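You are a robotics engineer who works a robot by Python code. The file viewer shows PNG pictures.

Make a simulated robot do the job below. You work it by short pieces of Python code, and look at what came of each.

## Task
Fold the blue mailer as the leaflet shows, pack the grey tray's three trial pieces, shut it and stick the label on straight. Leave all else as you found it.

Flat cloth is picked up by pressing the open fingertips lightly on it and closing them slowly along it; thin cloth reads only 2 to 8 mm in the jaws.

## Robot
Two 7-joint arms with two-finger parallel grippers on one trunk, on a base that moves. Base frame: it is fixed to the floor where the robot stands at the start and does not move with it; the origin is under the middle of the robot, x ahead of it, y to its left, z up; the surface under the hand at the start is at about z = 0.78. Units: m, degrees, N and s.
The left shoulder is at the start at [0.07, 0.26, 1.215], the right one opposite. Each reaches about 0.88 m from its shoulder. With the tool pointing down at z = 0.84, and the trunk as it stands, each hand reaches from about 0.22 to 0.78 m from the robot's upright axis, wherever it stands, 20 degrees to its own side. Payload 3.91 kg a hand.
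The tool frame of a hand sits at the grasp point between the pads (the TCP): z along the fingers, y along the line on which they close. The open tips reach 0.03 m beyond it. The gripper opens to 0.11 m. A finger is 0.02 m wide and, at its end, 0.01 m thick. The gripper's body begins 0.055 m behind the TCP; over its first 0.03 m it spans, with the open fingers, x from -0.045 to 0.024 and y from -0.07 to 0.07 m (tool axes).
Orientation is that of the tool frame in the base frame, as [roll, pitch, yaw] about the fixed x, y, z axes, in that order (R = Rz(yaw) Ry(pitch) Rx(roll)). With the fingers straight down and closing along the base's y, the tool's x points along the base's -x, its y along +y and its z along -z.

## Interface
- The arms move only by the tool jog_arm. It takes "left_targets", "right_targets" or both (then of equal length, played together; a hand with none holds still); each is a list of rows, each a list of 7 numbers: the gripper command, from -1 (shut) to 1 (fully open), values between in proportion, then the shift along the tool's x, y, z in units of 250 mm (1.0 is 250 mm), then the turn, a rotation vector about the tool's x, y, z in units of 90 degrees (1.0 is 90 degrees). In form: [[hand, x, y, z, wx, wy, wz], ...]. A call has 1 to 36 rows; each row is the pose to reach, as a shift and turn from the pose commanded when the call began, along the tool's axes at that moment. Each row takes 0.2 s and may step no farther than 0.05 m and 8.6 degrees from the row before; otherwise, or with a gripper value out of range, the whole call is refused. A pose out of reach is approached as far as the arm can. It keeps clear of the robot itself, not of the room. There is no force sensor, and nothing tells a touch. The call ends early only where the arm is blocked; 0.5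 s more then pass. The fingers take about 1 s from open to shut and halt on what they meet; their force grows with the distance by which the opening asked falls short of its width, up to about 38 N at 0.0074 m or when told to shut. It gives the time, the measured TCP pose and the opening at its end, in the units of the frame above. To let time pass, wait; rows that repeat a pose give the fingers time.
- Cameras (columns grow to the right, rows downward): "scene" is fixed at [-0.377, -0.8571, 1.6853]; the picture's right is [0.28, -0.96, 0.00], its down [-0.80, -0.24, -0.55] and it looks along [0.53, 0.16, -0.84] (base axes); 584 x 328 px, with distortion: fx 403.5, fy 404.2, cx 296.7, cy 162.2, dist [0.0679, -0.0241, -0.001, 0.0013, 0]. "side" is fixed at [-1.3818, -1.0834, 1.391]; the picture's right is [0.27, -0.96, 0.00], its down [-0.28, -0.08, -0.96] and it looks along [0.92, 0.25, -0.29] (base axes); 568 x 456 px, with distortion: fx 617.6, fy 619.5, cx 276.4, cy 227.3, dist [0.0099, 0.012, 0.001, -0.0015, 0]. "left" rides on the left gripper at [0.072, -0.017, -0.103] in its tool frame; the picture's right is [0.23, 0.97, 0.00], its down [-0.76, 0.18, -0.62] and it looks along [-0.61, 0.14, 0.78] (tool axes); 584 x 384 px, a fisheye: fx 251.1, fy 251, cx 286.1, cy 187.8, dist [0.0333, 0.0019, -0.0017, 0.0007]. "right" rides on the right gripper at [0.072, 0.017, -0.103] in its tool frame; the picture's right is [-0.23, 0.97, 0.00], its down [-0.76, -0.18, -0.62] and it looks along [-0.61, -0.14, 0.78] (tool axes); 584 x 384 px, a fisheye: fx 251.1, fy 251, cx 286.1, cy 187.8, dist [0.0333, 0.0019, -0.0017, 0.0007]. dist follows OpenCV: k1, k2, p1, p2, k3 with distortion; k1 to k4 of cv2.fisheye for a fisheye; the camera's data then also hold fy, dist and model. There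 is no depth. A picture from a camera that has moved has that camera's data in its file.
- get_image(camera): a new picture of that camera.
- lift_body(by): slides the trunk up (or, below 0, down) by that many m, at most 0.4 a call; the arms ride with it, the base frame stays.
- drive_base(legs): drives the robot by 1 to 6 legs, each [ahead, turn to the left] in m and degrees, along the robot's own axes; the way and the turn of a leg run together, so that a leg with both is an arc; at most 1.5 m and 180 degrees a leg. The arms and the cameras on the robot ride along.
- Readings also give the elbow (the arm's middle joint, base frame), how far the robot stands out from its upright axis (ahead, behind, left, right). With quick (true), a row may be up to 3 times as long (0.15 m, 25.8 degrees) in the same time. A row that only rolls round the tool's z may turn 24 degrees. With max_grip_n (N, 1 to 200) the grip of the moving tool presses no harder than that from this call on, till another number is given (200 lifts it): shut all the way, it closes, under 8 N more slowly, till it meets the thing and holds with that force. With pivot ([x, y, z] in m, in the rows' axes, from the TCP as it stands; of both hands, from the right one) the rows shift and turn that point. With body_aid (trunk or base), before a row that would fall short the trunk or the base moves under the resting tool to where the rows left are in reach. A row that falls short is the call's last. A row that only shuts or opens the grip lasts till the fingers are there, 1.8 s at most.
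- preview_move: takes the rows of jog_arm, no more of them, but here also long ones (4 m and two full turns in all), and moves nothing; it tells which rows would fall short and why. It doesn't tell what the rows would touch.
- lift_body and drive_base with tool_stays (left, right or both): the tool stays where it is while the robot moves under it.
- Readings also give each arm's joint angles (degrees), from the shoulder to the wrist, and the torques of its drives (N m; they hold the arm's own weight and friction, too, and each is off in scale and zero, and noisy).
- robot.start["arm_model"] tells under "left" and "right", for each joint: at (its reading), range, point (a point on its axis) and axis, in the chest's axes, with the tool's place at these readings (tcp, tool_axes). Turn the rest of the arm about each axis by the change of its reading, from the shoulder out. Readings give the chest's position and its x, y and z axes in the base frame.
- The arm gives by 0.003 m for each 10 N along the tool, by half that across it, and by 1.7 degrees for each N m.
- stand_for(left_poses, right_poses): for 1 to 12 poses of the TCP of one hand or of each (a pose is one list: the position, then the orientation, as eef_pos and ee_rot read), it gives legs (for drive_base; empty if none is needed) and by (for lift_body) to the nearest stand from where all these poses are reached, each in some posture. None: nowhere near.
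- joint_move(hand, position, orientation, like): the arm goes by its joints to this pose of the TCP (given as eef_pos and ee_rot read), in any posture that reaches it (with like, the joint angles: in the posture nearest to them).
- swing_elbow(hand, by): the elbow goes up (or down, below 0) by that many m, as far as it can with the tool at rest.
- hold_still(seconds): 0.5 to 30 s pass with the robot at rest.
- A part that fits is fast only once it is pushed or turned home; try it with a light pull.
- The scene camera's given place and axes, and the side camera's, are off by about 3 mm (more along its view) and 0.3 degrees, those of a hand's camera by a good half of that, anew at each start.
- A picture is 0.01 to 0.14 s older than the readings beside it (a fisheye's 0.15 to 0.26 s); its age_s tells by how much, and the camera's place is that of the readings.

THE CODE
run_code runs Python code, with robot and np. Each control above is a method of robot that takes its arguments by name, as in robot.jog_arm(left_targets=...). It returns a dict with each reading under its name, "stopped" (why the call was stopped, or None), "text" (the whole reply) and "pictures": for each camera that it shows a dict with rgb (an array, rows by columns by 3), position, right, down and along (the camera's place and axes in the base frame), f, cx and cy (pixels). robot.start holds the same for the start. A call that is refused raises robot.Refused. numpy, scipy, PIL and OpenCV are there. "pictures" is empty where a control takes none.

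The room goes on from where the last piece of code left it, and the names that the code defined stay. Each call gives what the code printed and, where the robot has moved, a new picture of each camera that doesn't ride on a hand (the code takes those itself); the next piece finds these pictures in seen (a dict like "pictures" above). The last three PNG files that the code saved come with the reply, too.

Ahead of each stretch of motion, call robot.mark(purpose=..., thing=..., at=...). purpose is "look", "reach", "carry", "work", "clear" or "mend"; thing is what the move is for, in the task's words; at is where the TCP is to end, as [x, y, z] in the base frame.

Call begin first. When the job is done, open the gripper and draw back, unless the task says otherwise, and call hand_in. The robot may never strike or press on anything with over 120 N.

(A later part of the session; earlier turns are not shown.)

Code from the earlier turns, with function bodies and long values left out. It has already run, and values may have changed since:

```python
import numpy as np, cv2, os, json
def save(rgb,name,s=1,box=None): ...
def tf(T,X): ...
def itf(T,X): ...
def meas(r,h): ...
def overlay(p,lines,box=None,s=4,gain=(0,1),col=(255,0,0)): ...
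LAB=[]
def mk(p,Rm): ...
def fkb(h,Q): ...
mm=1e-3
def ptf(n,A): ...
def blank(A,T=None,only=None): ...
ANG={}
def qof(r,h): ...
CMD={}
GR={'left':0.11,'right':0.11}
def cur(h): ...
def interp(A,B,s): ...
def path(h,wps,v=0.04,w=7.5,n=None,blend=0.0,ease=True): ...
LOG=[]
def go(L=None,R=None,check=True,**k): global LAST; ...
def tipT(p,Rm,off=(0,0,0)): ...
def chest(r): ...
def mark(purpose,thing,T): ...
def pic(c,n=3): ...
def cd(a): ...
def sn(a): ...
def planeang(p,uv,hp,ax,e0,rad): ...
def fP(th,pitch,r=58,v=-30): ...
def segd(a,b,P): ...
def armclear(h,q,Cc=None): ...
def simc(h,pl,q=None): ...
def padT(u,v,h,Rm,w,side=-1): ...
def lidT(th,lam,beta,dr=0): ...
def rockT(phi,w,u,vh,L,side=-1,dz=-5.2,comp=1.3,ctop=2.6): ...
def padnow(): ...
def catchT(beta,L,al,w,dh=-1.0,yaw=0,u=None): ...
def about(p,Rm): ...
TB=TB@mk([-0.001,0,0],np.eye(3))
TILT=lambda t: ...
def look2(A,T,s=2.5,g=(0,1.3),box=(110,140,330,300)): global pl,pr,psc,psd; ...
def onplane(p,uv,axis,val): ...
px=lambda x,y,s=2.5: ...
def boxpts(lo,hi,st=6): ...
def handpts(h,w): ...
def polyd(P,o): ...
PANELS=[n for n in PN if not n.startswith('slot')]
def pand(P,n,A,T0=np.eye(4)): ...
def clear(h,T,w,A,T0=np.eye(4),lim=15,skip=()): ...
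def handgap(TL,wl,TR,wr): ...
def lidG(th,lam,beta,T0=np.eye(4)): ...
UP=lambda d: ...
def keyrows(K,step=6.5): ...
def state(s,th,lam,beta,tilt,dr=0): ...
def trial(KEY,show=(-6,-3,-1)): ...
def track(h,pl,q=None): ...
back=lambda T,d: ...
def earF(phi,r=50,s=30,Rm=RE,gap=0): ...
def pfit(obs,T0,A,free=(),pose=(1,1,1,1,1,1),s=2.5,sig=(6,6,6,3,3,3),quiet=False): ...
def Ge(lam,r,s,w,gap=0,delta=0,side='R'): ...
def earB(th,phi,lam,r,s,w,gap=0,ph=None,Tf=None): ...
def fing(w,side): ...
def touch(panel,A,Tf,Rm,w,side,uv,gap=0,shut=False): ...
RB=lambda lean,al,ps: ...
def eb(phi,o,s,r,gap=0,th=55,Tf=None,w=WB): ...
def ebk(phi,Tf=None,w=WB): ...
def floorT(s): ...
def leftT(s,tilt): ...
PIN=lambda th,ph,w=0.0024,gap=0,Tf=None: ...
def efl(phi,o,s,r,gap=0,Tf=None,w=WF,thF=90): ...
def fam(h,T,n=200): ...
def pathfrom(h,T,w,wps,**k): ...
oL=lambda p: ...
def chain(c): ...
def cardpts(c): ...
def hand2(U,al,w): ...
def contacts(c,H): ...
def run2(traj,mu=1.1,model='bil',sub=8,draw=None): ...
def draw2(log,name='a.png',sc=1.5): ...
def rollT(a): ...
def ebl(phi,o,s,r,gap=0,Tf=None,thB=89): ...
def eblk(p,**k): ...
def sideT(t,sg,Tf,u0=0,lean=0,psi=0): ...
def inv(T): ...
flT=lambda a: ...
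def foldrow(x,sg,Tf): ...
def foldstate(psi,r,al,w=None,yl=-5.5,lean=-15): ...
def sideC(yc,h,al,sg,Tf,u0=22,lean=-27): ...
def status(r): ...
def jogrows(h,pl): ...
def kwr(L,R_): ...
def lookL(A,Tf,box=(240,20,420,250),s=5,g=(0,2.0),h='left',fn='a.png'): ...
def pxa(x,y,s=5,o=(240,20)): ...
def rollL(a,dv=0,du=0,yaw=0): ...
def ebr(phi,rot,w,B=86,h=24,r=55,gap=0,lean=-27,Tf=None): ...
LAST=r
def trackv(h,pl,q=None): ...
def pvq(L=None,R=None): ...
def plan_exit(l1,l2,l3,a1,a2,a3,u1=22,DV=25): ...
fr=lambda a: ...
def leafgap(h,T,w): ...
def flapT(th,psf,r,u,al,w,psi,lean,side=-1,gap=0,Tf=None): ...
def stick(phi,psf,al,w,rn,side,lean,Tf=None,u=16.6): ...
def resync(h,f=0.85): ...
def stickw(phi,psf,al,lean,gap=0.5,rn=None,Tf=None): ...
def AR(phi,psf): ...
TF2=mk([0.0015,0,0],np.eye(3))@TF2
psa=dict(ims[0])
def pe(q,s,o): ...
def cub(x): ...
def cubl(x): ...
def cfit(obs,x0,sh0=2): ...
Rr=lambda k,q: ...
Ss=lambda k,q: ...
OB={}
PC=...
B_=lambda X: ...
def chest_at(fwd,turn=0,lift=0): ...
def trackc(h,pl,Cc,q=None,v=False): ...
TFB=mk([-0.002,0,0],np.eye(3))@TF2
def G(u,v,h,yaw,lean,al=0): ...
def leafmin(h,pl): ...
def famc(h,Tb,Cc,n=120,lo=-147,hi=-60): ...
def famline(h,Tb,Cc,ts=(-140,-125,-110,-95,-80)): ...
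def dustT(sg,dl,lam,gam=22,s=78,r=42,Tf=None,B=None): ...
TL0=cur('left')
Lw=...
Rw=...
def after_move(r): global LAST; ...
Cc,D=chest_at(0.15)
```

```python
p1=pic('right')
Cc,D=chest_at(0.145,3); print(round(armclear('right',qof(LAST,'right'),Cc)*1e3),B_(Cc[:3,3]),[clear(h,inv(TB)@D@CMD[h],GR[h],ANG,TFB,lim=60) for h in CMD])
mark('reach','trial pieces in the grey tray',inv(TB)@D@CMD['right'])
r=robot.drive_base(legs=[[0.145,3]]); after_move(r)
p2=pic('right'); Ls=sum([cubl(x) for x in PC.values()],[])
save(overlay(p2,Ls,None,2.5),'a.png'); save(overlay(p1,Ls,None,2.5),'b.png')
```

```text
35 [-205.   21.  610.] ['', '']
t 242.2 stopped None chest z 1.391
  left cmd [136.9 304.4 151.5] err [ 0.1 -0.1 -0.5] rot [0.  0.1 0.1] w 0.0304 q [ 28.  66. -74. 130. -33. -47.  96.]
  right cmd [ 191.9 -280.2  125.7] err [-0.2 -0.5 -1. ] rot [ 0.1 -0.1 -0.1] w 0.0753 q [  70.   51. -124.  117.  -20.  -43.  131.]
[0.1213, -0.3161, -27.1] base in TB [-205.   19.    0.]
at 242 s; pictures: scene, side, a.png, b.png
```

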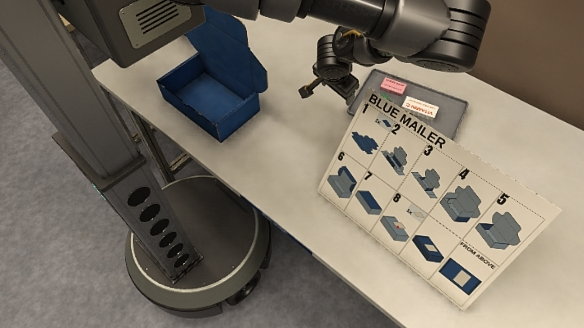

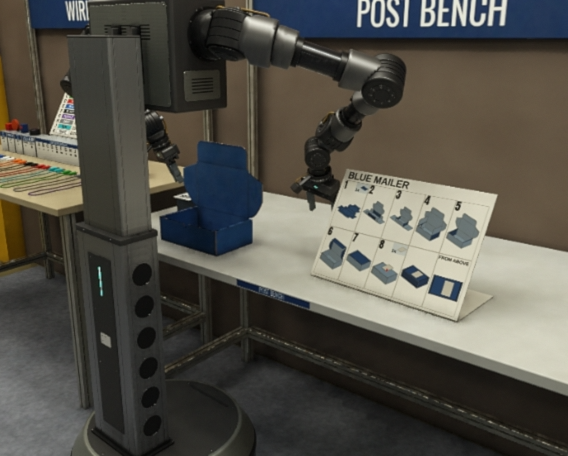

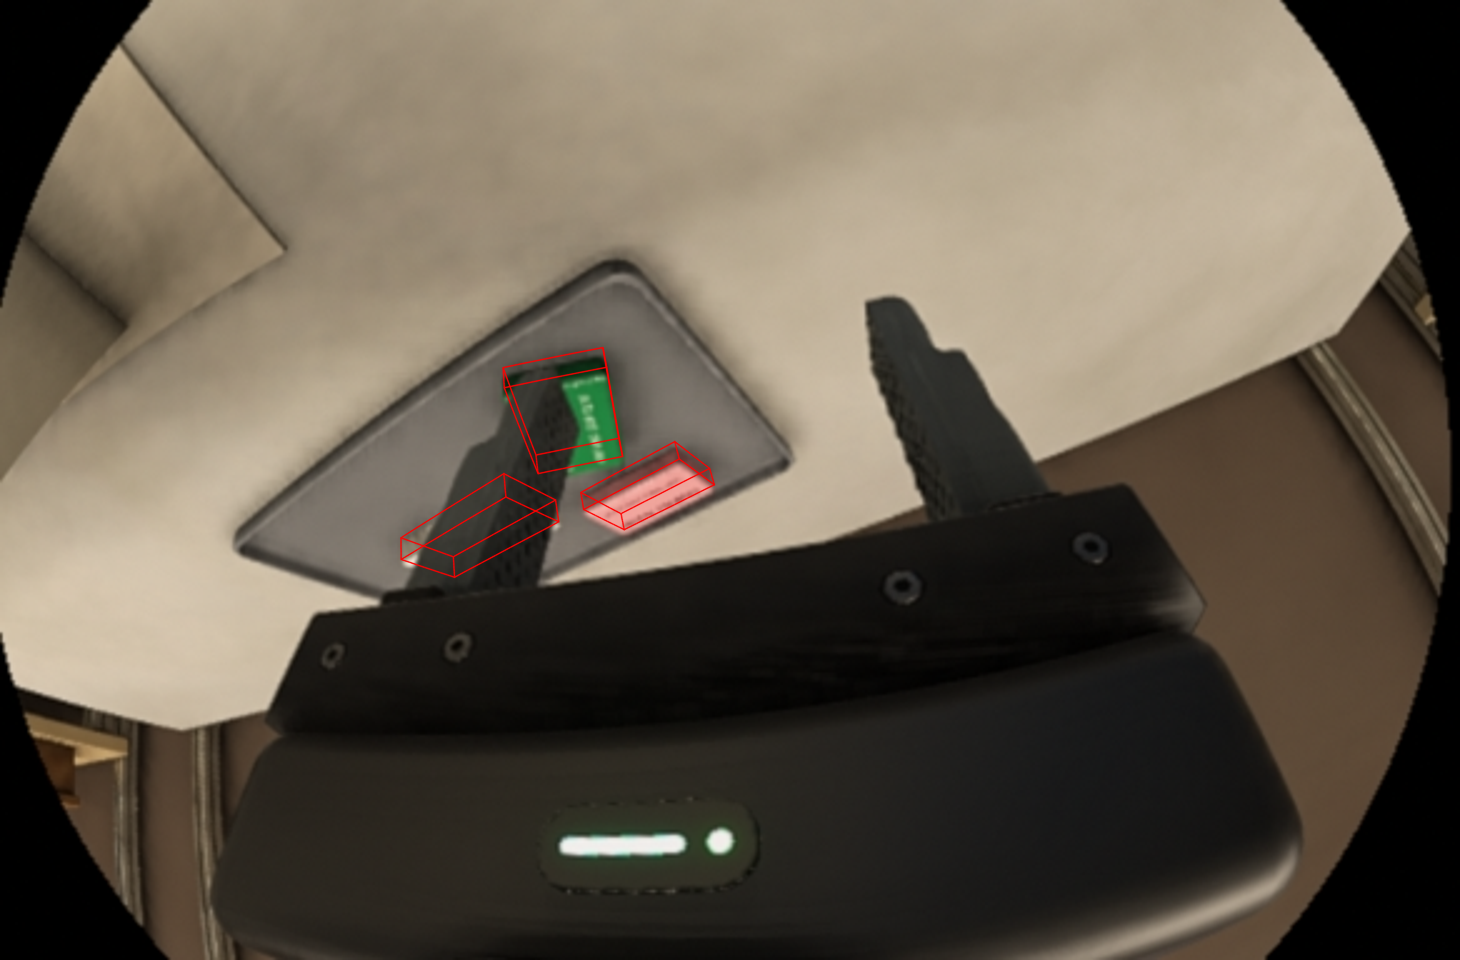

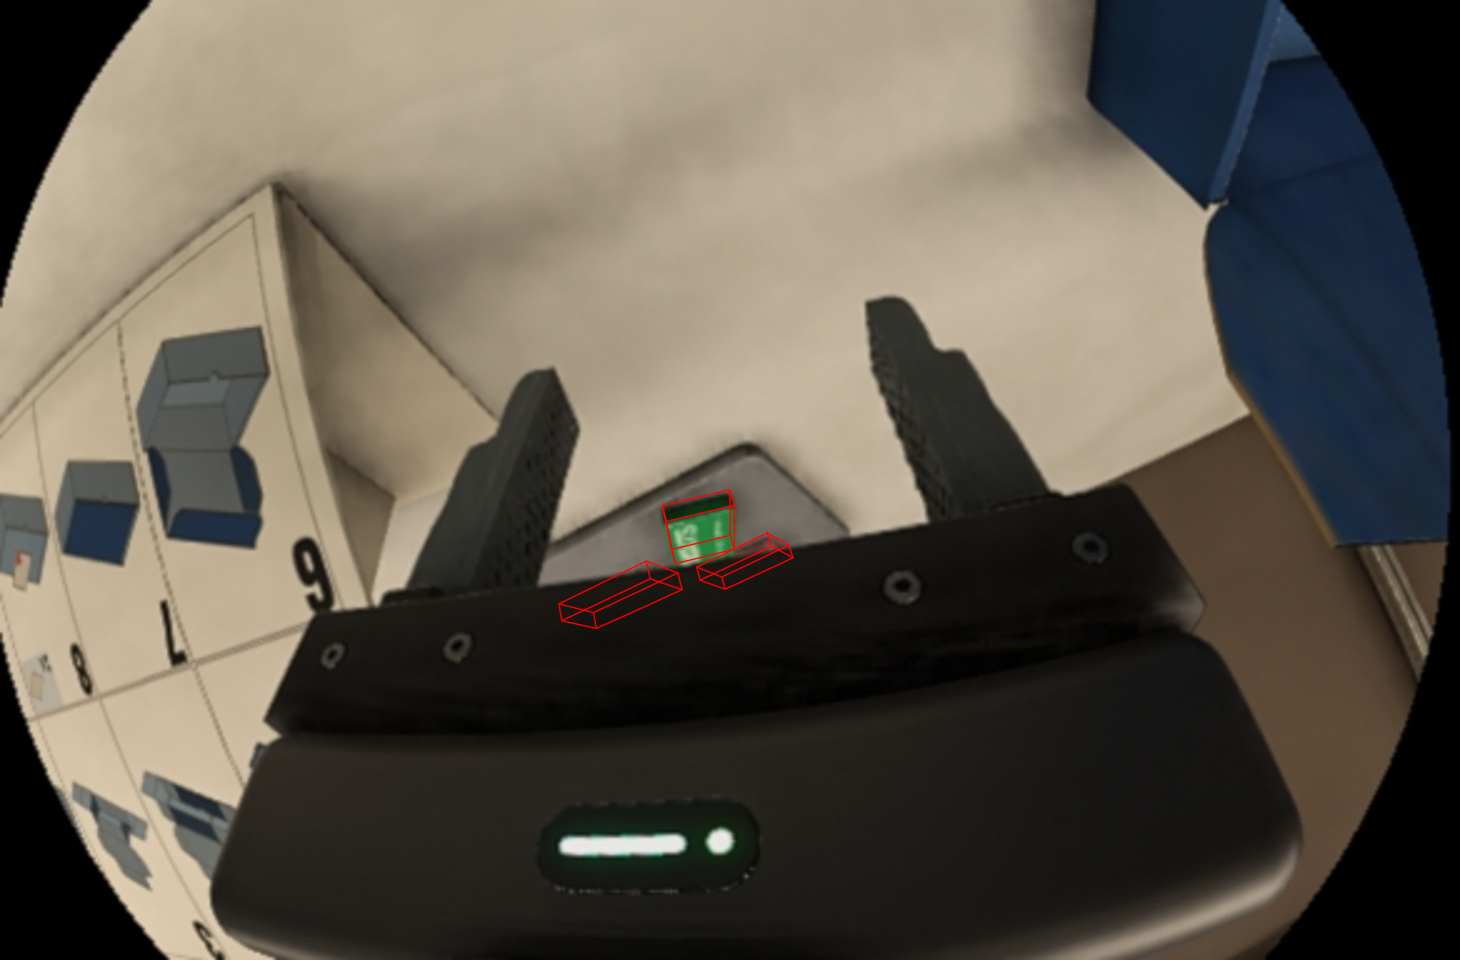

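```python
PL_label2=pic('left'); save(overlay(PL_label2,[np.vstack([LAB,LAB[:1]])],None,2.5),'a.png')
def cycle(nm,yaw,ln,put,w0,start=None,wstart=None,ov=(15,-150,98,0,-22,-6),gap=(175,-262,92,0,-18,0)):
    x=PC[nm]; Tg=G(x[0],x[1],7.5,yaw,ln); pu,pv_,pyaw=put; Tp=TFB@G(pu,pv_,7.0,pyaw,ln)
    T_=cur('right') if start is None else start
    a=pathfrom('right',T_,GR['right'] if wstart is None else wstart,[(G(x[0]-14,x[1]+5,52,yaw,ln),w0),(Tg,w0,0.025)],blend=.4)
    b=pathfrom('right',Tg,.0,[(G(x[0]-10,x[1]+5,48,yaw,ln),.0,0.03),(G(*gap),.0),(G(*ov),.0),(TFB@G(pu+3,min(pv_,-35),92,pyaw,ln-4),.0),(TFB@G(pu,pv_,45,pyaw,ln),.0),(Tp,.0,0.02)],blend=.5)
    c=pathfrom('right',Tp,w0,[(TFB@G(pu,pv_,45,pyaw,ln),w0),(TFB@G(pu+3,min(pv_,-35),92,pyaw,ln-4),w0),(G(*ov),w0),(G(*gap),w0)],blend=.5)
    return a,b,c
def sub(pl,n=36): return [pl[i] for i in np.unique(np.linspace(0,len(pl)-1,min(n,len(pl))).round().astype(int))]
a,b,c=cycle('mints',-15.5,-16,(-12,52,0),0.072)
print(len(a),len(b),len(c),leafmin('right',a+b)); print(pvq(None,sub(a+b))); print(pvq(None,sub(a+b+c)))
q=trackc('right',a+b+c,chest(LAST),v=True)
print([clear('right',T,.045,ANG,TFB,lim=14) for T,w in b[6:]])
```

```text
7 20 13 43
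right hand would fall short: row 15, 16, 17, 18, 19, 20, 21, 22, 23, 24, 25, 26, 27 (row 15: joint 5, 7 at its end (1 is at the shoulder); short by 0.011 m and 1.0 degrees; another posture of the arm reaches the last pose; with body_aid the robot looks for a place from which the rows are in reach)
right hand would fall short: row 14, 15, 16, 17, 18, 19, 20, 21, 22, 23, 24, 25, 26, 27, 28, 29, 30, 31, 32, 33 (row 14: joint 5, 7 at its end (1 is at the shoulder); short by 0.011 m and 1.0 degrees; another posture of the arm reaches the last pose; with body_aid the robot looks for a place from which the rows are in reach)
    [  70.   50. -122.  114.  -24.  -41.  134.] 0.0 elbow [  81. -527.  504.] leaf 38
    [  70.   48. -120.  108.  -30.  -38.  139.] 0.0 elbow [  93. -516.  503.] leaf 30
    [  70.   45. -118.  100.  -35.  -34.  143.] 0.0 elbow [ 105. -504.  499.] leaf 38
    [  69.   42. -117.   92.  -39.  -30.  145.] 0.0 elbow [ 116. -489.  492.] leaf 56
    [  67.   40. -115.   86.  -39.  -28.  143.] 0.0 elbow [ 120. -478.  479.] leaf 68
    [  65.   39. -115.   81.  -36.  -26.  140.] 0.0 elbow [ 120. -469.  465.] leaf 75
    [  63.   38. -114.   78.  -36.  -25.  139.] 0.0 elbow [ 119. -465.  456.] leaf 70
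    [  64.   39. -112.   81.  -38.  -27.  140.] 0.0 elbow [ 117. -473.  463.] leaf 76
    [  66.   42. -111.   88.  -42.  -30.  142.] 0.0 elbow [ 112. -486.  476.] leaf 65
    [  66.   44. -110.   97.  -43.  -35.  143.] 0.0 elbow [ 104. -495.  479.] leaf 51
    [  65.   45. -110.  104.  -45.  -40.  144.] 0.0 elbow [  98. -500.  478.] leaf 49
    [  64.   45. -111.  112.  -47.  -46.  146.] 0.0 elbow [  95. -502.  475.] leaf 60
    [  63.   44. -111.  118.  -51.  -51.  149.] 0.0 elbow [  96. -497.  469.] leaf 81
    [  62.   40. -112.  123.  -59.  -58.  161.] 0.0 elbow [ 109. -475.  453.] leaf 98
    [  53.   33. -104.  126.  -84.  -65.  172.] 63.6 elbow [ 108. -434.  404.] leaf 64
    [  66.   -3. -147.  131.  -84.  -69.  172.] 347.7 elbow [ 188. -224.  432.] leaf 158
    [  60.  -23. -147.  133.  -84.  -74.  172.] 486.8 elbow [143. -93. 416.] leaf 251
    [ -15.   20.  -34.  132.  -66. -101.  102.] 0.0 elbow [-220. -349.  254.] leaf 187
    [ -14.   17.  -40.  131.  -69. -105.  108.] 0.0 elbow [-217. -329.  248.] leaf 215
    [ -12.   13.  -45.  128.  -69. -108.  111.] 0.0 elbow [-208. -303.  242.] leaf 207
    [ -10.    9.  -50.  124.  -69. -109.  114.] 0.0 elbow [-197. -279.  237.] leaf 202
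    [  -8.    6.  -55.  119.  -69. -110.  118.] 0.0 elbow [-182. -255.  233.] leaf 197
    [  -4.    3.  -61.  111.  -69. -109.  124.] 0.0 elbow [-156. -233.  232.] leaf 191
    [   1.   -1.  -66.  103.  -68. -106.  129.] 0.0 elbow [-127. -210.  233.] leaf 189
    [   6.   -2.  -73.   96.  -66. -101.  135.] 0.0 elbow [ -97. -200.  237.] leaf 183
    [ 11.  -2. -79.  93. -64. -96. 140.] 0.0 elbow [ -68. -203.  241.] leaf 172
    [ 13.  -2. -83.  91. -61. -93. 142.] 0.0 elbow [ -54. -204.  245.] leaf 169
    [  9.  -2. -77.  95. -63. -98. 136.] 0.0 elbow [ -82. -205.  239.] leaf 175
    [   2.    0.  -68.  104.  -63. -105.  127.] 0.0 elbow [-121. -217.  233.] leaf 181
    [  -2.    5.  -64.  113.  -62. -108.  121.] 0.0 elbow [-145. -246.  231.] leaf 176
    [  -4.    9.  -61.  120.  -61. -109.  116.] 0.0 elbow [-163. -275.  233.] leaf 175
    [  -6.   14.  -58.  125.  -59. -108.  112.] 0.0 elbow [-172. -306.  238.] leaf 173
    [  -7.   19.  -54.  129.  -57. -107.  109.] 0.0 elbow [-178. -338.  245.] leaf 175
    [  -8.   24.  -51.  131.  -55. -105.  107.] 0.0 elbow [-183. -370.  255.] leaf 183
    [  -9.   27.  -45.  132.  -51. -100.  100.] 0.0 elbow [-185. -394.  265.] leaf 180
    [-11.  28. -36. 131. -42. -93.  83.] 0.0 elbow [-196. -400.  269.] leaf 150
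    [-17.  21. -22. 129. -29. -88.  57.] 0.0 elbow [-228. -365.  261.] leaf 134
    [-19.   6.  -5. 126. -21. -88.  26.] 0.0 elbow [-242. -276.  245.] leaf 130
    [-14.  -5.   7. 122. -18. -89.   6.] 0.0 elbow [-210. -211.  238.] leaf 94
    [-11.  -8.  12. 120. -17. -90.  -0.] 0.0 elbow [-187. -195.  237.] leaf 78
right end q [-11.  -8.  12. 120. -17. -90.  -0.] min margin 0 max err 486.8 leaflet min 30 at 1 of 40
['', '', 'f+/dR:7.8 body/dR:-1.1', 'f+/dR:6.9 body/dR:-1.1', '', 'f+/oR:13 f+/sR:10.5 f+/iR:12.4', '', '', '', '', '', '', 'f+/table:13.8 f+/base:11.1 f-/table:13.8 f-/base:11.1', 'f+/table:4.2 f+/base:1.5 f-/table:4.2 f-/base:1.5 body/sL:11.4 body/iL:9.8']
at 242 s; pictures: scene, side, a.png
```

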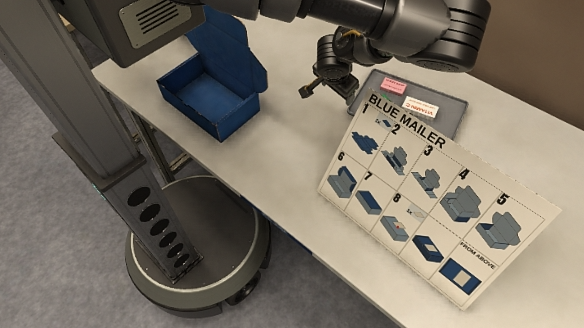

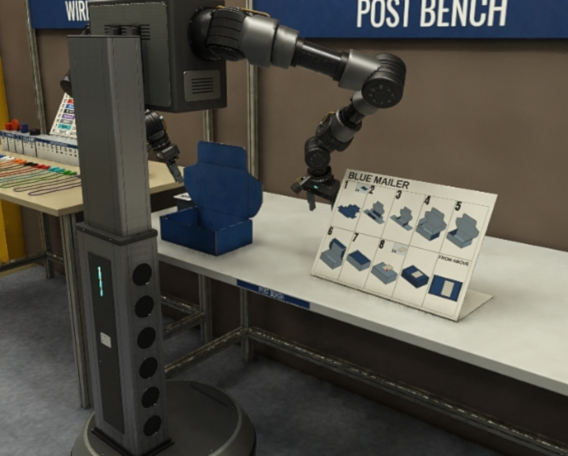

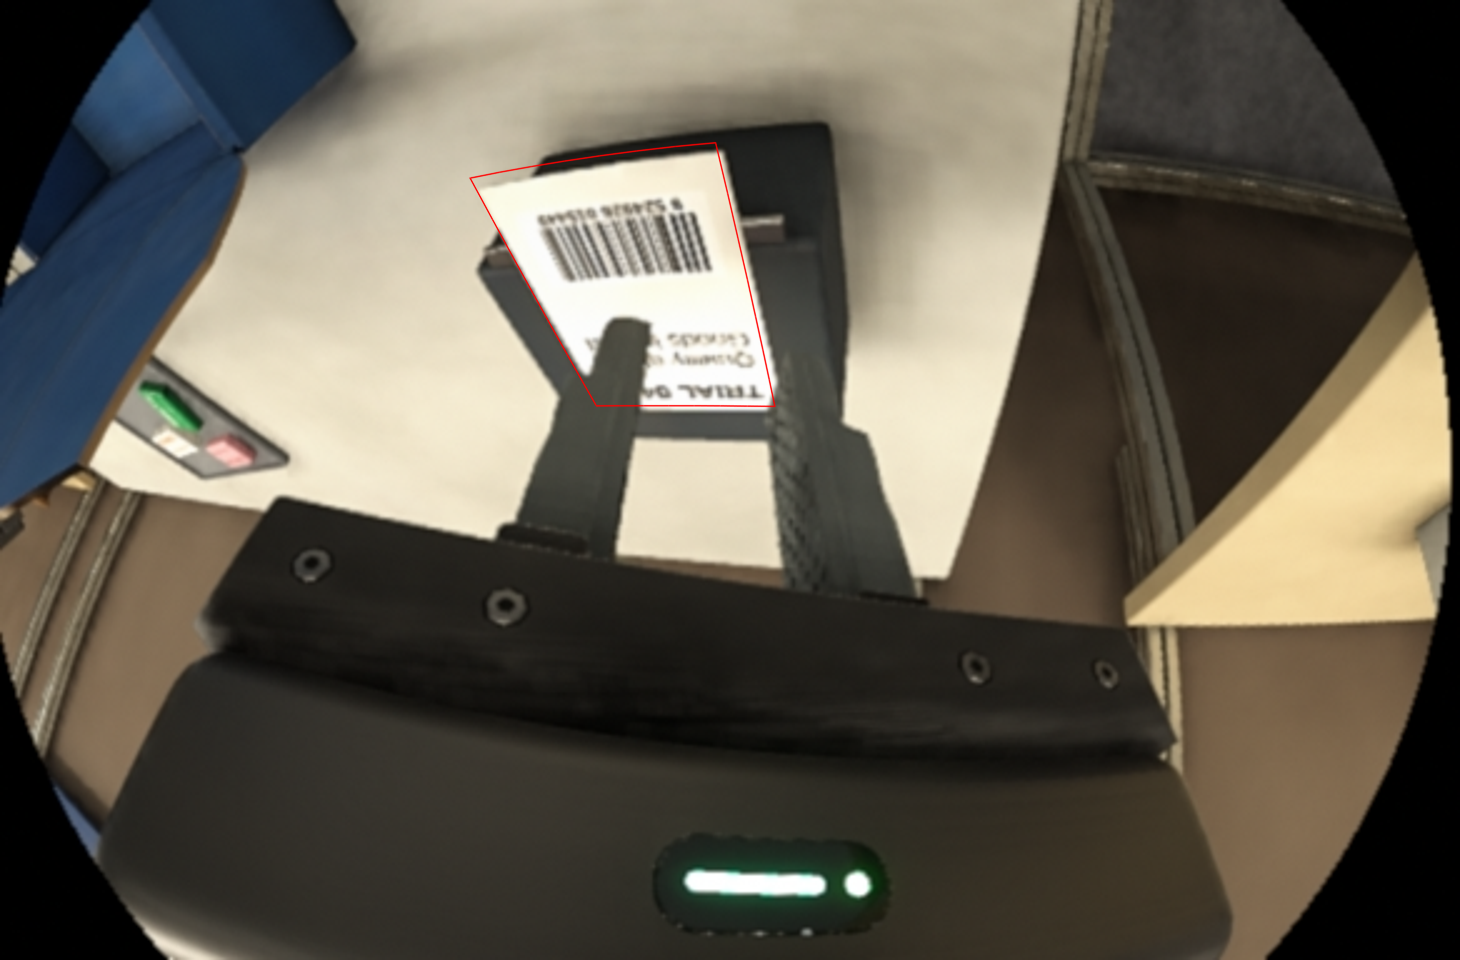

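```python
def piecepts(nm,Tg):
    C=np.array(list(cub(PC[nm]).values())); C=np.vstack([C,(C[:,None]+C[None]).reshape(-1,3)/2]); return itf(Tg,C*mm)
def cycle(nm,yaw,ln,put,w0,start=None,wstart=None,mid=None):
    x=PC[nm]; Tg=G(x[0],x[1],x[6]+4.8,yaw,ln); pu,pv_,pyaw=put; Tp=TFB@G(pu,pv_,2.7+4.8+0.5,pyaw,ln)
    T_=cur('right') if start is None else start
    a=pathfrom('right',T_,GR['right'] if wstart is None else wstart,[(G(x[0]-14,x[1]+5,52,yaw,ln),w0),(Tg,w0,0.025)],blend=.4)
    up=[(G(*m),None) for m in mid]+[(TFB@G(pu,min(pv_,-45),90,pyaw,ln-5),None),(TFB@G(pu,pv_,42,pyaw,ln),None)]
    b=pathfrom('right',Tg,.0,[(G(x[0]-10,x[1]+5,48,yaw,ln),.0,0.03)]+up+[(Tp,.0,0.02)],blend=.5,w=8)
    c=pathfrom('right',Tp,w0,up[::-1],blend=.5,w=8)
    return a,b,c
def report(nm,a,b,c,wp,v=False):
    Pp=piecepts(nm,a[-1][0]); print(len(a),len(b),len(c),'hand-leaflet',leafmin('right',a+b+c))
    trackc('right',a+b+c,chest(LAST),v=v)
    print('  ',[s for s in [clear('right',T,wp,ANG,TFB,lim=16) for T,w in b[4:]] if s])
    print('   piece-box',[round(min(pand(tf(T,Pp),n,ANG,TFB).min() for n in PANELS if n!='base')*1e3) for T,w in b[5:]])
for mid,pyaw in (([(170,-262,85,8,-18,6),(55,-240,92,30,-22,12),(5,-140,98,62,-26,8)],80),([(170,-262,85,5,-18,6),(50,-240,92,20,-22,16),(0,-140,98,45,-24,14)],60),([(170,-262,85,0,-18,8),(45,-240,92,10,-20,22),(0,-140,98,25,-20,20)],45)):
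    a,b,c=cycle('mints',-15.5,-16,(0,55,pyaw),0.072,mid=mid); report('mints',a,b,c,.045); print(pvq(None,sub(a+b+c))[:200])
```

```text
Traceback (most recent call last):
  File "code164", line 17, in <module>
    a,b,c=cycle('mints',-15.5,-16,(0,55,pyaw),0.072,mid=mid); report('mints',a,b,c,.045); print(pvq(None,sub(a+b+c))[:200])
          ~~~~~^^^^^^^^^^^^^^^^^^^^^^^^^^^^^^^^^^^^^^^^^^^^^
  File "code164", line 8, in cycle
    b=pathfrom('right',Tg,.0,[(G(x[0]-10,x[1]+5,48,yaw,ln),.0,0.03)]+up+[(Tp,.0,0.02)],blend=.5,w=8)
TypeError: pathfrom() got multiple values for argument 'w'
at 242 s; pictures: none, as the robot has not moved
```

```python
def pathfrom(h,T,g0,wps,**k):
    c,g=CMD[h].copy(),GR[h]; CMD[h]=TB@T; GR[h]=g0
    try: return path(h,wps,**k)
    finally: CMD[h]=c; GR[h]=g
for mid,pyaw in (([(170,-262,85,8,-18,6),(55,-240,92,30,-22,12),(5,-140,98,62,-26,8)],80),([(170,-262,85,5,-18,6),(50,-240,92,20,-22,16),(0,-140,98,45,-24,14)],60),([(170,-262,85,0,-18,8),(45,-240,92,10,-20,22),(0,-140,98,25,-20,20)],45)):
    a,b,c=cycle('mints',-15.5,-16,(0,55,pyaw),0.072,mid=mid); report('mints',a,b,c,.045); print(pvq(None,sub(a+b+c))[:200])
```

```text
6 21 15 hand-leaflet 44
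right end q [ 51.  53. -96. 118. -40. -44. 119.] min margin 12 max err 0.0 leaflet min 22 at 12 of 42
   ['body/dR:5.1', 'f+/oR:14.5 f+/sR:12.6 f+/iR:15.2 f-/oR:15.6 f-/sR:14.7 body/dR:8.8', 'f+/table:15.2 f+/base:12.5 f-/table:15.2 f-/base:12.5', 'f+/table:5.2 f+/base:2.5 f-/table:5.2 f-/base:2.5']
   piece-box [125, 107, 89, 62, 40, 31, 19, 19, 10, 3, 32, 48, 47, 21, 19, 19]
every row is in reach
6 20 14 hand-leaflet 44
right end q [ 47.  53. -90. 118. -44. -46. 122.] min margin 12 max err 0.0 leaflet min 23 at 38 of 40
   ['f+/sR:14.1 f+/iR:16 body/dR:8.8', 'f-/oR:15.9 f-/sR:10.3 f-/iR:10.2', 'f+/table:15.2 f+/base:12.5 f-/table:15.2 f-/base:12.5', 'f+/table:5.2 f+/base:2.5 f-/table:5.2 f-/base:2.5 body/F:11.4 cam/F:15.8']
   piece-box [123, 103, 87, 60, 34, 28, 20, 10, 3, 28, 39, 39, 18, 15, 15]
every row is in reach
6 20 14 hand-leaflet 44
right end q [ 41.  53. -83. 118. -45. -47. 124.] min margin 0 max err 55.7 leaflet min 18 at 38 of 40
   ['body/dR:11.2', 'f-/oR:13.2 f-/sR:7.7 f-/iR:8', 'f+/table:15.1 f+/base:12.4 f-/table:15.1 f-/base:12.4', 'f+/table:5.2 f+/base:2.5 f-/table:5.2 f-/base:2.5 body/F:10.2 cam/F:15.8']
   piece-box [123, 101, 88, 69, 38, 30, 21, 9, 2, 30, 36, 35, 19, 16, 16]
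right hand would fall short: row 19 (row 19: joint 5, 7 at its end (1 is at the shoulder); short by 0.01 m and 2.0 degrees; another posture of the arm reaches the last pose; with body_aid the robot lo
at 242 s; pictures: scene, side
```

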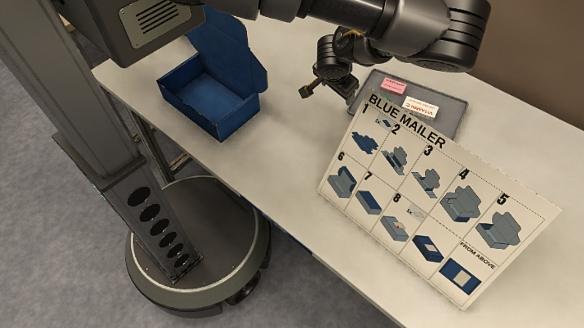

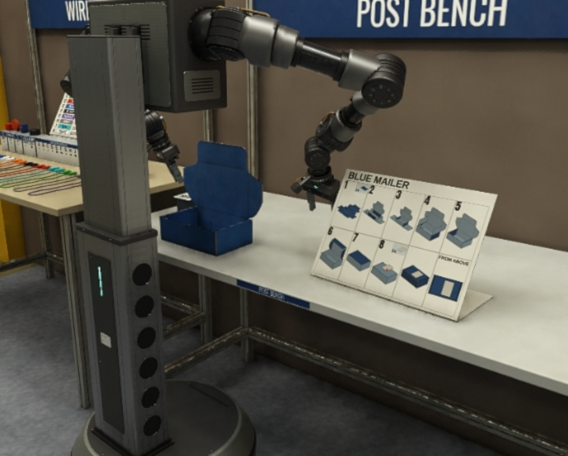

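```python
def cycle(nm,yaw,ln,put,w0,start=None,wstart=None,mid=None,wrel=None):
    x=PC[nm]; Tg=G(x[0],x[1],x[6]+4.8,yaw,ln); pu,pv_,pyaw=put; Tp=TFB@G(pu,pv_,2.7+4.8+0.3,pyaw,ln)
    T_=cur('right') if start is None else start
    a=pathfrom('right',T_,GR['right'] if wstart is None else wstart,[(G(x[0]-14,x[1]+5,52,yaw,ln),w0),(Tg,w0,0.025)],blend=.4)
    up=[(G(*m),None) for m in mid]+[(TFB@G(pu-6,min(pv_,-40)-4,102,pyaw-3,ln-5),None),(TFB@G(pu,pv_,42,pyaw,ln),None)]
    b=pathfrom('right',Tg,.0,[(G(x[0]-10,x[1]+5,48,yaw,ln),.0,0.03)]+up+[(Tp,.0,0.02)],blend=.45,w=8)
    c=pathfrom('right',Tp,w0 if wrel is None else wrel,up[::-1],blend=.45,w=8)
    return a,b,c
MID=[(170,-262,85,6,-18,4),(42,-250,98,30,-21,10),(-14,-150,112,62,-25,7)]
a,b,c=cycle('mints',-15.5,-16,(0,66,88),0.072,mid=MID); report('mints',a,b,c,.045); print(pvq(None,sub(a+b+c))[:200])
x=PC['mints']; Th=G(x[0]-14,x[1]+5,52,-15.5,-16)
a1=path('right',[(G(255,-312,80,-12,-17,2),0.072),(Th,0.072)],blend=.4); track('right',a1)
mark('reach','trial piece: mints',Th)
r=go(None,a1); p3=pic('right')
save(overlay(p3,sum([cubl(x) for x in PC.values()],[]),(120,30,440,250),5,(0,1.2)),'a.png')
```

```text
6 22 16 hand-leaflet 44
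right end q [ 50.  52. -95. 118. -45. -48. 125.] min margin 8 max err 0.0 leaflet min 29 at 12 of 44
   ['f+/table:14.9 f+/base:12.2 f-/table:14.9 f-/base:12.2', 'f+/table:5 f+/base:2.3 f-/table:5 f-/base:2.3']
   piece-box [125, 108, 94, 71, 54, 45, 33, 37, 28, 21, 19, 49, 50, 37, 12, 10, 10]
every row is in reach
right end q [  69.   41. -115.   89.  -41.  -29.  145.] min margin 23 max err 0.0 leaflet min 41 at 0
preview: every row is in reach
t 243.6 stopped None chest z 1.3905
  left cmd [136.9 304.4 151.5] err [-1.9  1.2  0.5] rot [0.1 0.  0.2] w 0.0304 q [ 28.  66. -74. 130. -33. -47.  96.]
  right cmd [ 288.4 -346.9   80.8] err [-2.6 -0.   2.2] rot [-0.  -0.4  0. ] w 0.0724 q [  69.   41. -116.   90.  -40.  -29.  146.]
at 244 s; pictures: scene, side, a.png
```

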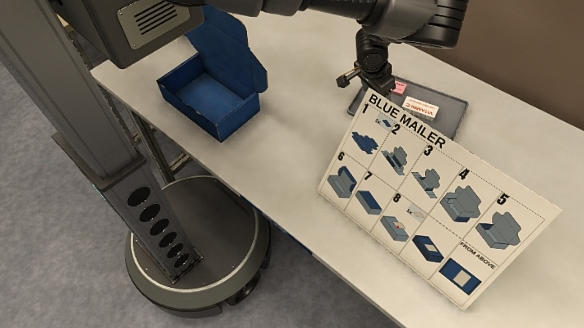

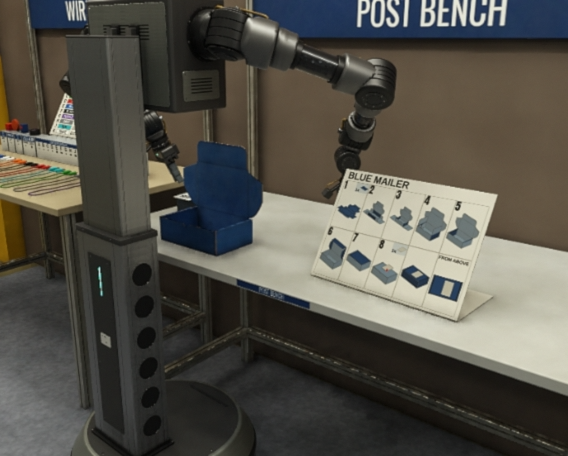

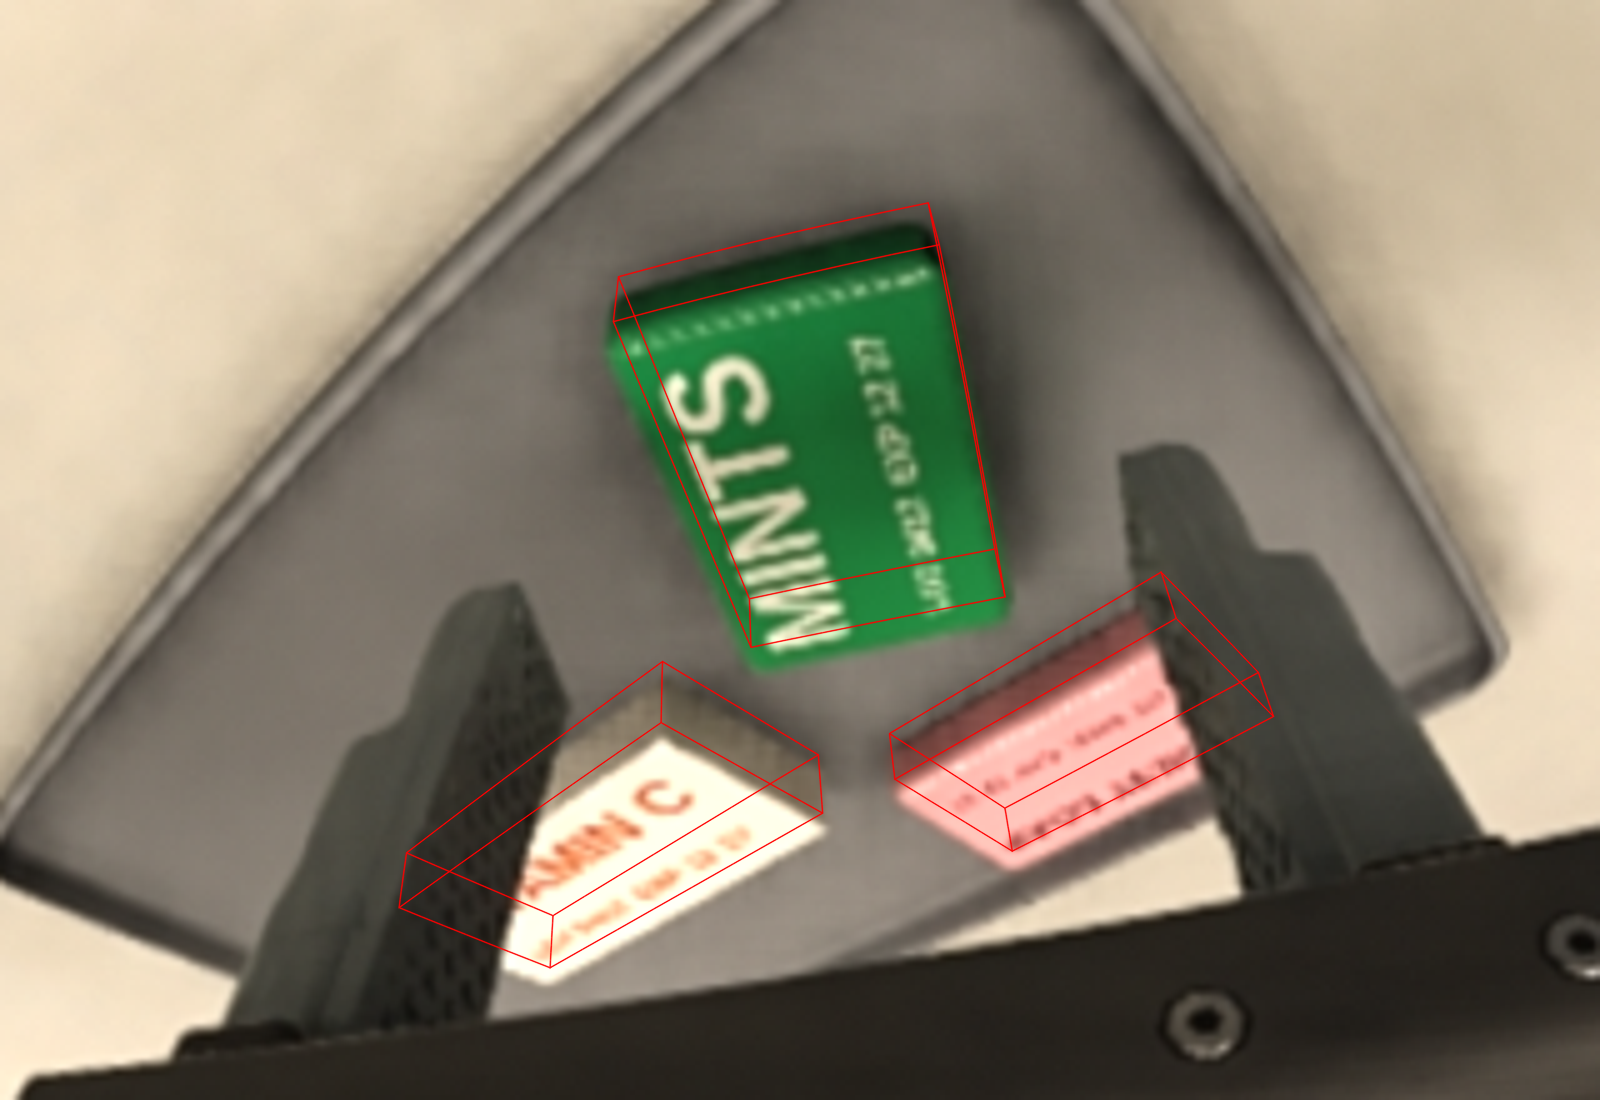

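```python
Q3=lambda k,q:(p3,k,pe(q,5,(120,30)))
OB['mints']+=2*[Q3((-1,-1,1),(603,345)),Q3((-1,1,1),(940,265)),Q3((1,1,1),(1015,618)),Q3((1,-1,1),(755,678)),Q3((-1,-1,0),(615,295)),Q3((-1,1,0),(930,218))]
OB['vit']+=2*[Q3((-1,1,1),(662,740)),Q3((1,1,1),(826,830)),Q3((1,-1,1),(548,985)),Q3((-1,1,0),(662,680)),Q3((1,1,0),(818,772))]
OB['soap']+=2*[Q3((-1,-1,1),(893,797)),Q3((1,-1,1),(1010,870)),Q3((-1,-1,0),(893,748))]
for n in PC: PC[n]=cfit(OB[n],PC[n],sh0=3)
for n in PC: print(n,cfit([o for o in OB[n] if o[0] is not psa],PC[n],sh0=3) is None)
```

```text
[ 379.3 -449.8   13.1   45.3   92.5   15.2    4.3] res 2.2
[ 402.6 -344.5   15.6   40.2   69.9   13.     3.1] res 2.4
[ 314.9 -356.1  -14.7   73.7   47.1   13.2    1.7] res 2.9
[ 380.8 -450.9   12.9   45.7   92.8   15.2    3. ] res 2.3
vit False
[ 400.7 -343.8   17.    38.9   71.5   13.1    3.3] res 2.5
soap False
[ 315.1 -356.2  -14.7   73.8   47.2   13.2    1.6] res 2.9
mints False
at 244 s; pictures: none, as the robot has not moved
```

```python
resync('right',0.7); PC['mints'][6]=3.0; x=PC['mints']
a,b,c=cycle('mints',-14.7,-16,(0,62,88),0.068,mid=MID,wrel=0.062)
Tg=a[-1][0]; a2=path('right',[(Tg,0.066,0.02)]); print(len(a2))
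mark('reach','trial piece: mints',Tg)
r=go(None,a2+[(Tg,0.036)],max_grip_n=14)
p4=pic('right'); save(overlay(p4,cubl(x),(120,0,440,240),4,(0,1.2)),'a.png')
```

```text
4
preview: every row is in reach
t 246.9 stopped None chest z 1.3886
  left cmd [136.9 304.4 151.5] err [-1.7  1.1  0.4] rot [0.1 0.  0.2] w 0.0304 q [ 28.  66. -74. 130. -34. -47.  96.]
  right cmd [ 306.9 -354.    36.6] err [ 1.2  0.8 -1. ] rot [ 0.2 -0.1 -0.1] w 0.0472 q [  65.   36. -118.   76.  -34.  -23.  140.]
at 247 s; pictures: scene, side, a.png
```

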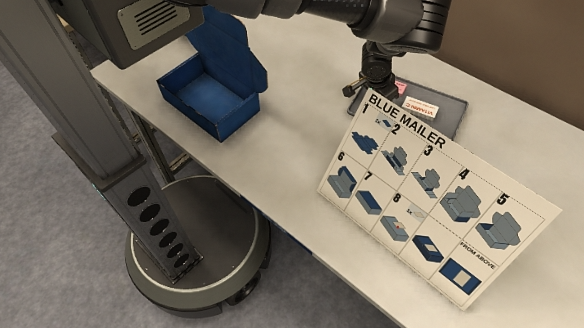

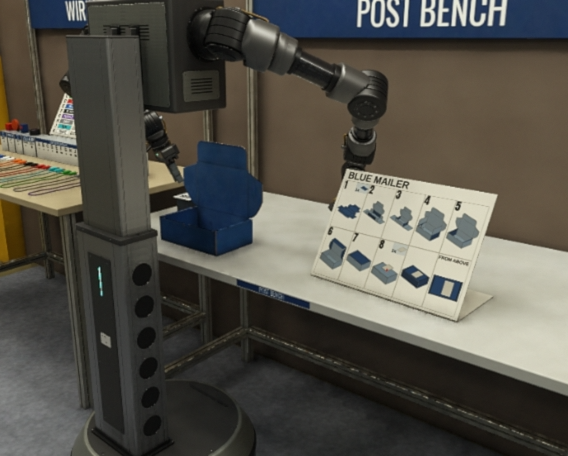

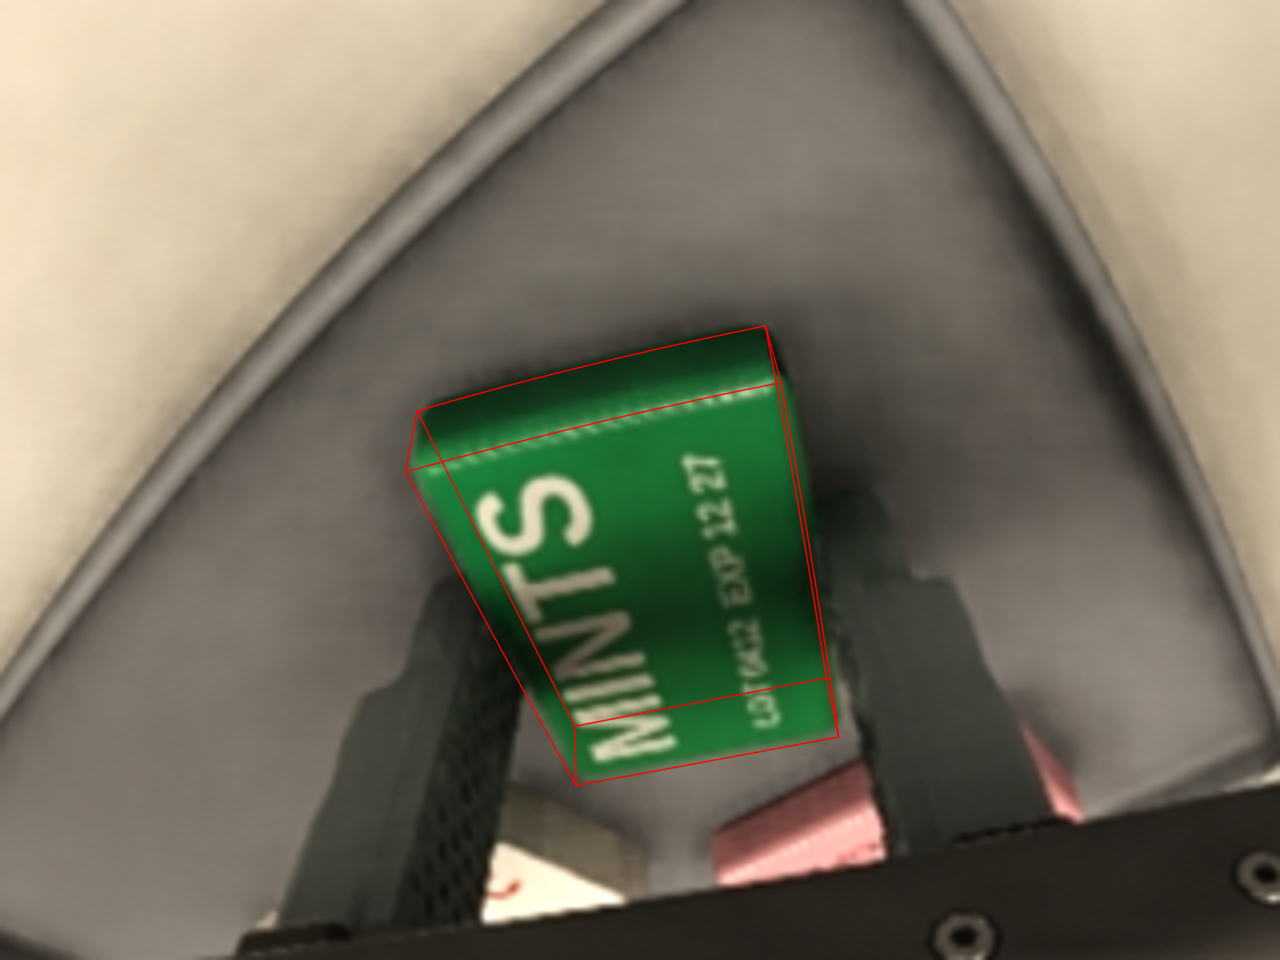

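```python
b=[(T,0.036) for T,w in b]; print(len(b),[round((inv(TFB)@T)[2,3]*1e3) for T,w in b[-6:]])
mark('carry','trial piece: mints',b[-1][0])
r=go(None,b[:-3])
pr=pic('right'); save(overlay(pr,blank(ANG,TB@TFB),None,2.5,(0,1.4)),'a.png')
```

```text
22 [123, 104, 85, 66, 47, 37]
preview: every row is in reach
t 251.4 stopped None chest z 1.3898
  left cmd [136.9 304.4 151.5] err [-1.4 -0.3  0.2] rot [0.1 0.  0.2] w 0.0304 q [ 28.  66. -74. 130. -34. -47.  96.]
  right cmd [-1.3 48.6 85.5] err [0.  0.1 1.1] rot [ 0.4  0.3 -0.1] w 0.0472 q [  58.   -4. -124.  110.  -49.  -46.  101.]
at 251 s; pictures: scene, side, a.png
```

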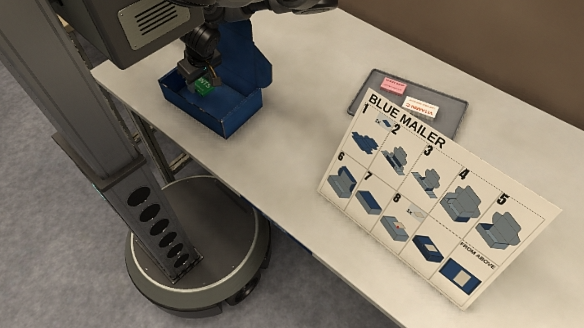

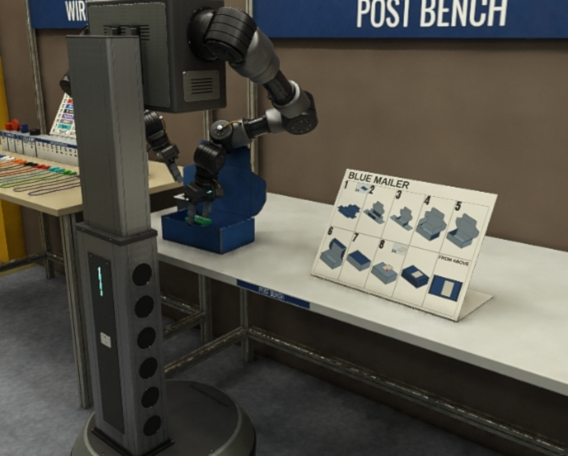

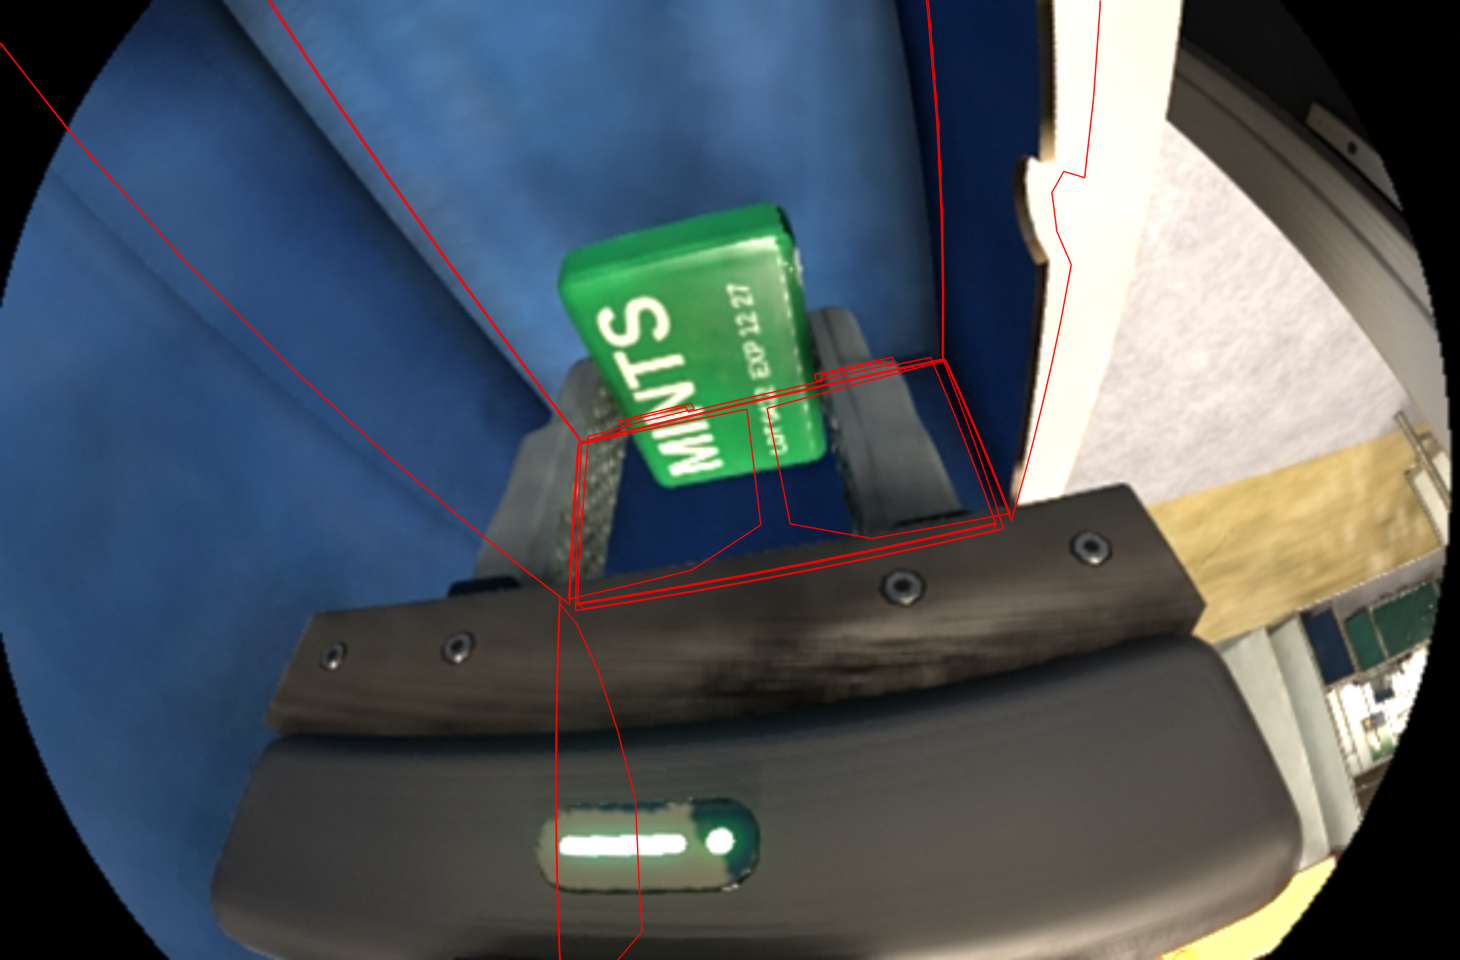

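```python
psd=pic('side'); psc=pic('scene'); pl=pic('left'); B=blank(ANG,TB@TFB)
save(np.hstack([overlay(psd,[],(150,90,300,265),6,(0,1.6)),overlay(psd,B,(150,90,300,265),6,(0,1.6))]),'a.png')
save(np.hstack([overlay(psc,[],(145,0,295,150),6,(0,1.5)),overlay(psc,B,(145,0,295,150),6,(0,1.5))]),'b.png')
save(overlay(pl,B,(0,0,200,260),4,(0,1.6)),'c.png')
P=tf(inv(TB)@chest(LAST),fkb('right',qof(LAST,'right')[None])[2][0])*1e3; print(P.round(0))
print((fkb('right',qof(LAST,'right')[None])[3][0]@(inv(TB)@chest(LAST))[:3,:3].T).round(2))
```

```text
[[-146. -171.  610.]
 [-150. -243.  610.]
 [ -53. -241.  550.]
 [ 163. -209.  396.]
 [  51.  -17.  321.]
 [  -3.   -8.  267.]
 [  -3.    8.  214.]]
[[-0.05 -1.   -0.  ]
 [-0.53  0.03 -0.85]
 [ 0.85  0.02 -0.53]
 [ 0.44  0.54  0.72]
 [ 0.69  0.31 -0.65]
 [-0.14  0.94  0.3 ]
 [ 0.01  0.3  -0.95]]
at 251 s; pictures: a.png, b.png, c.png
```

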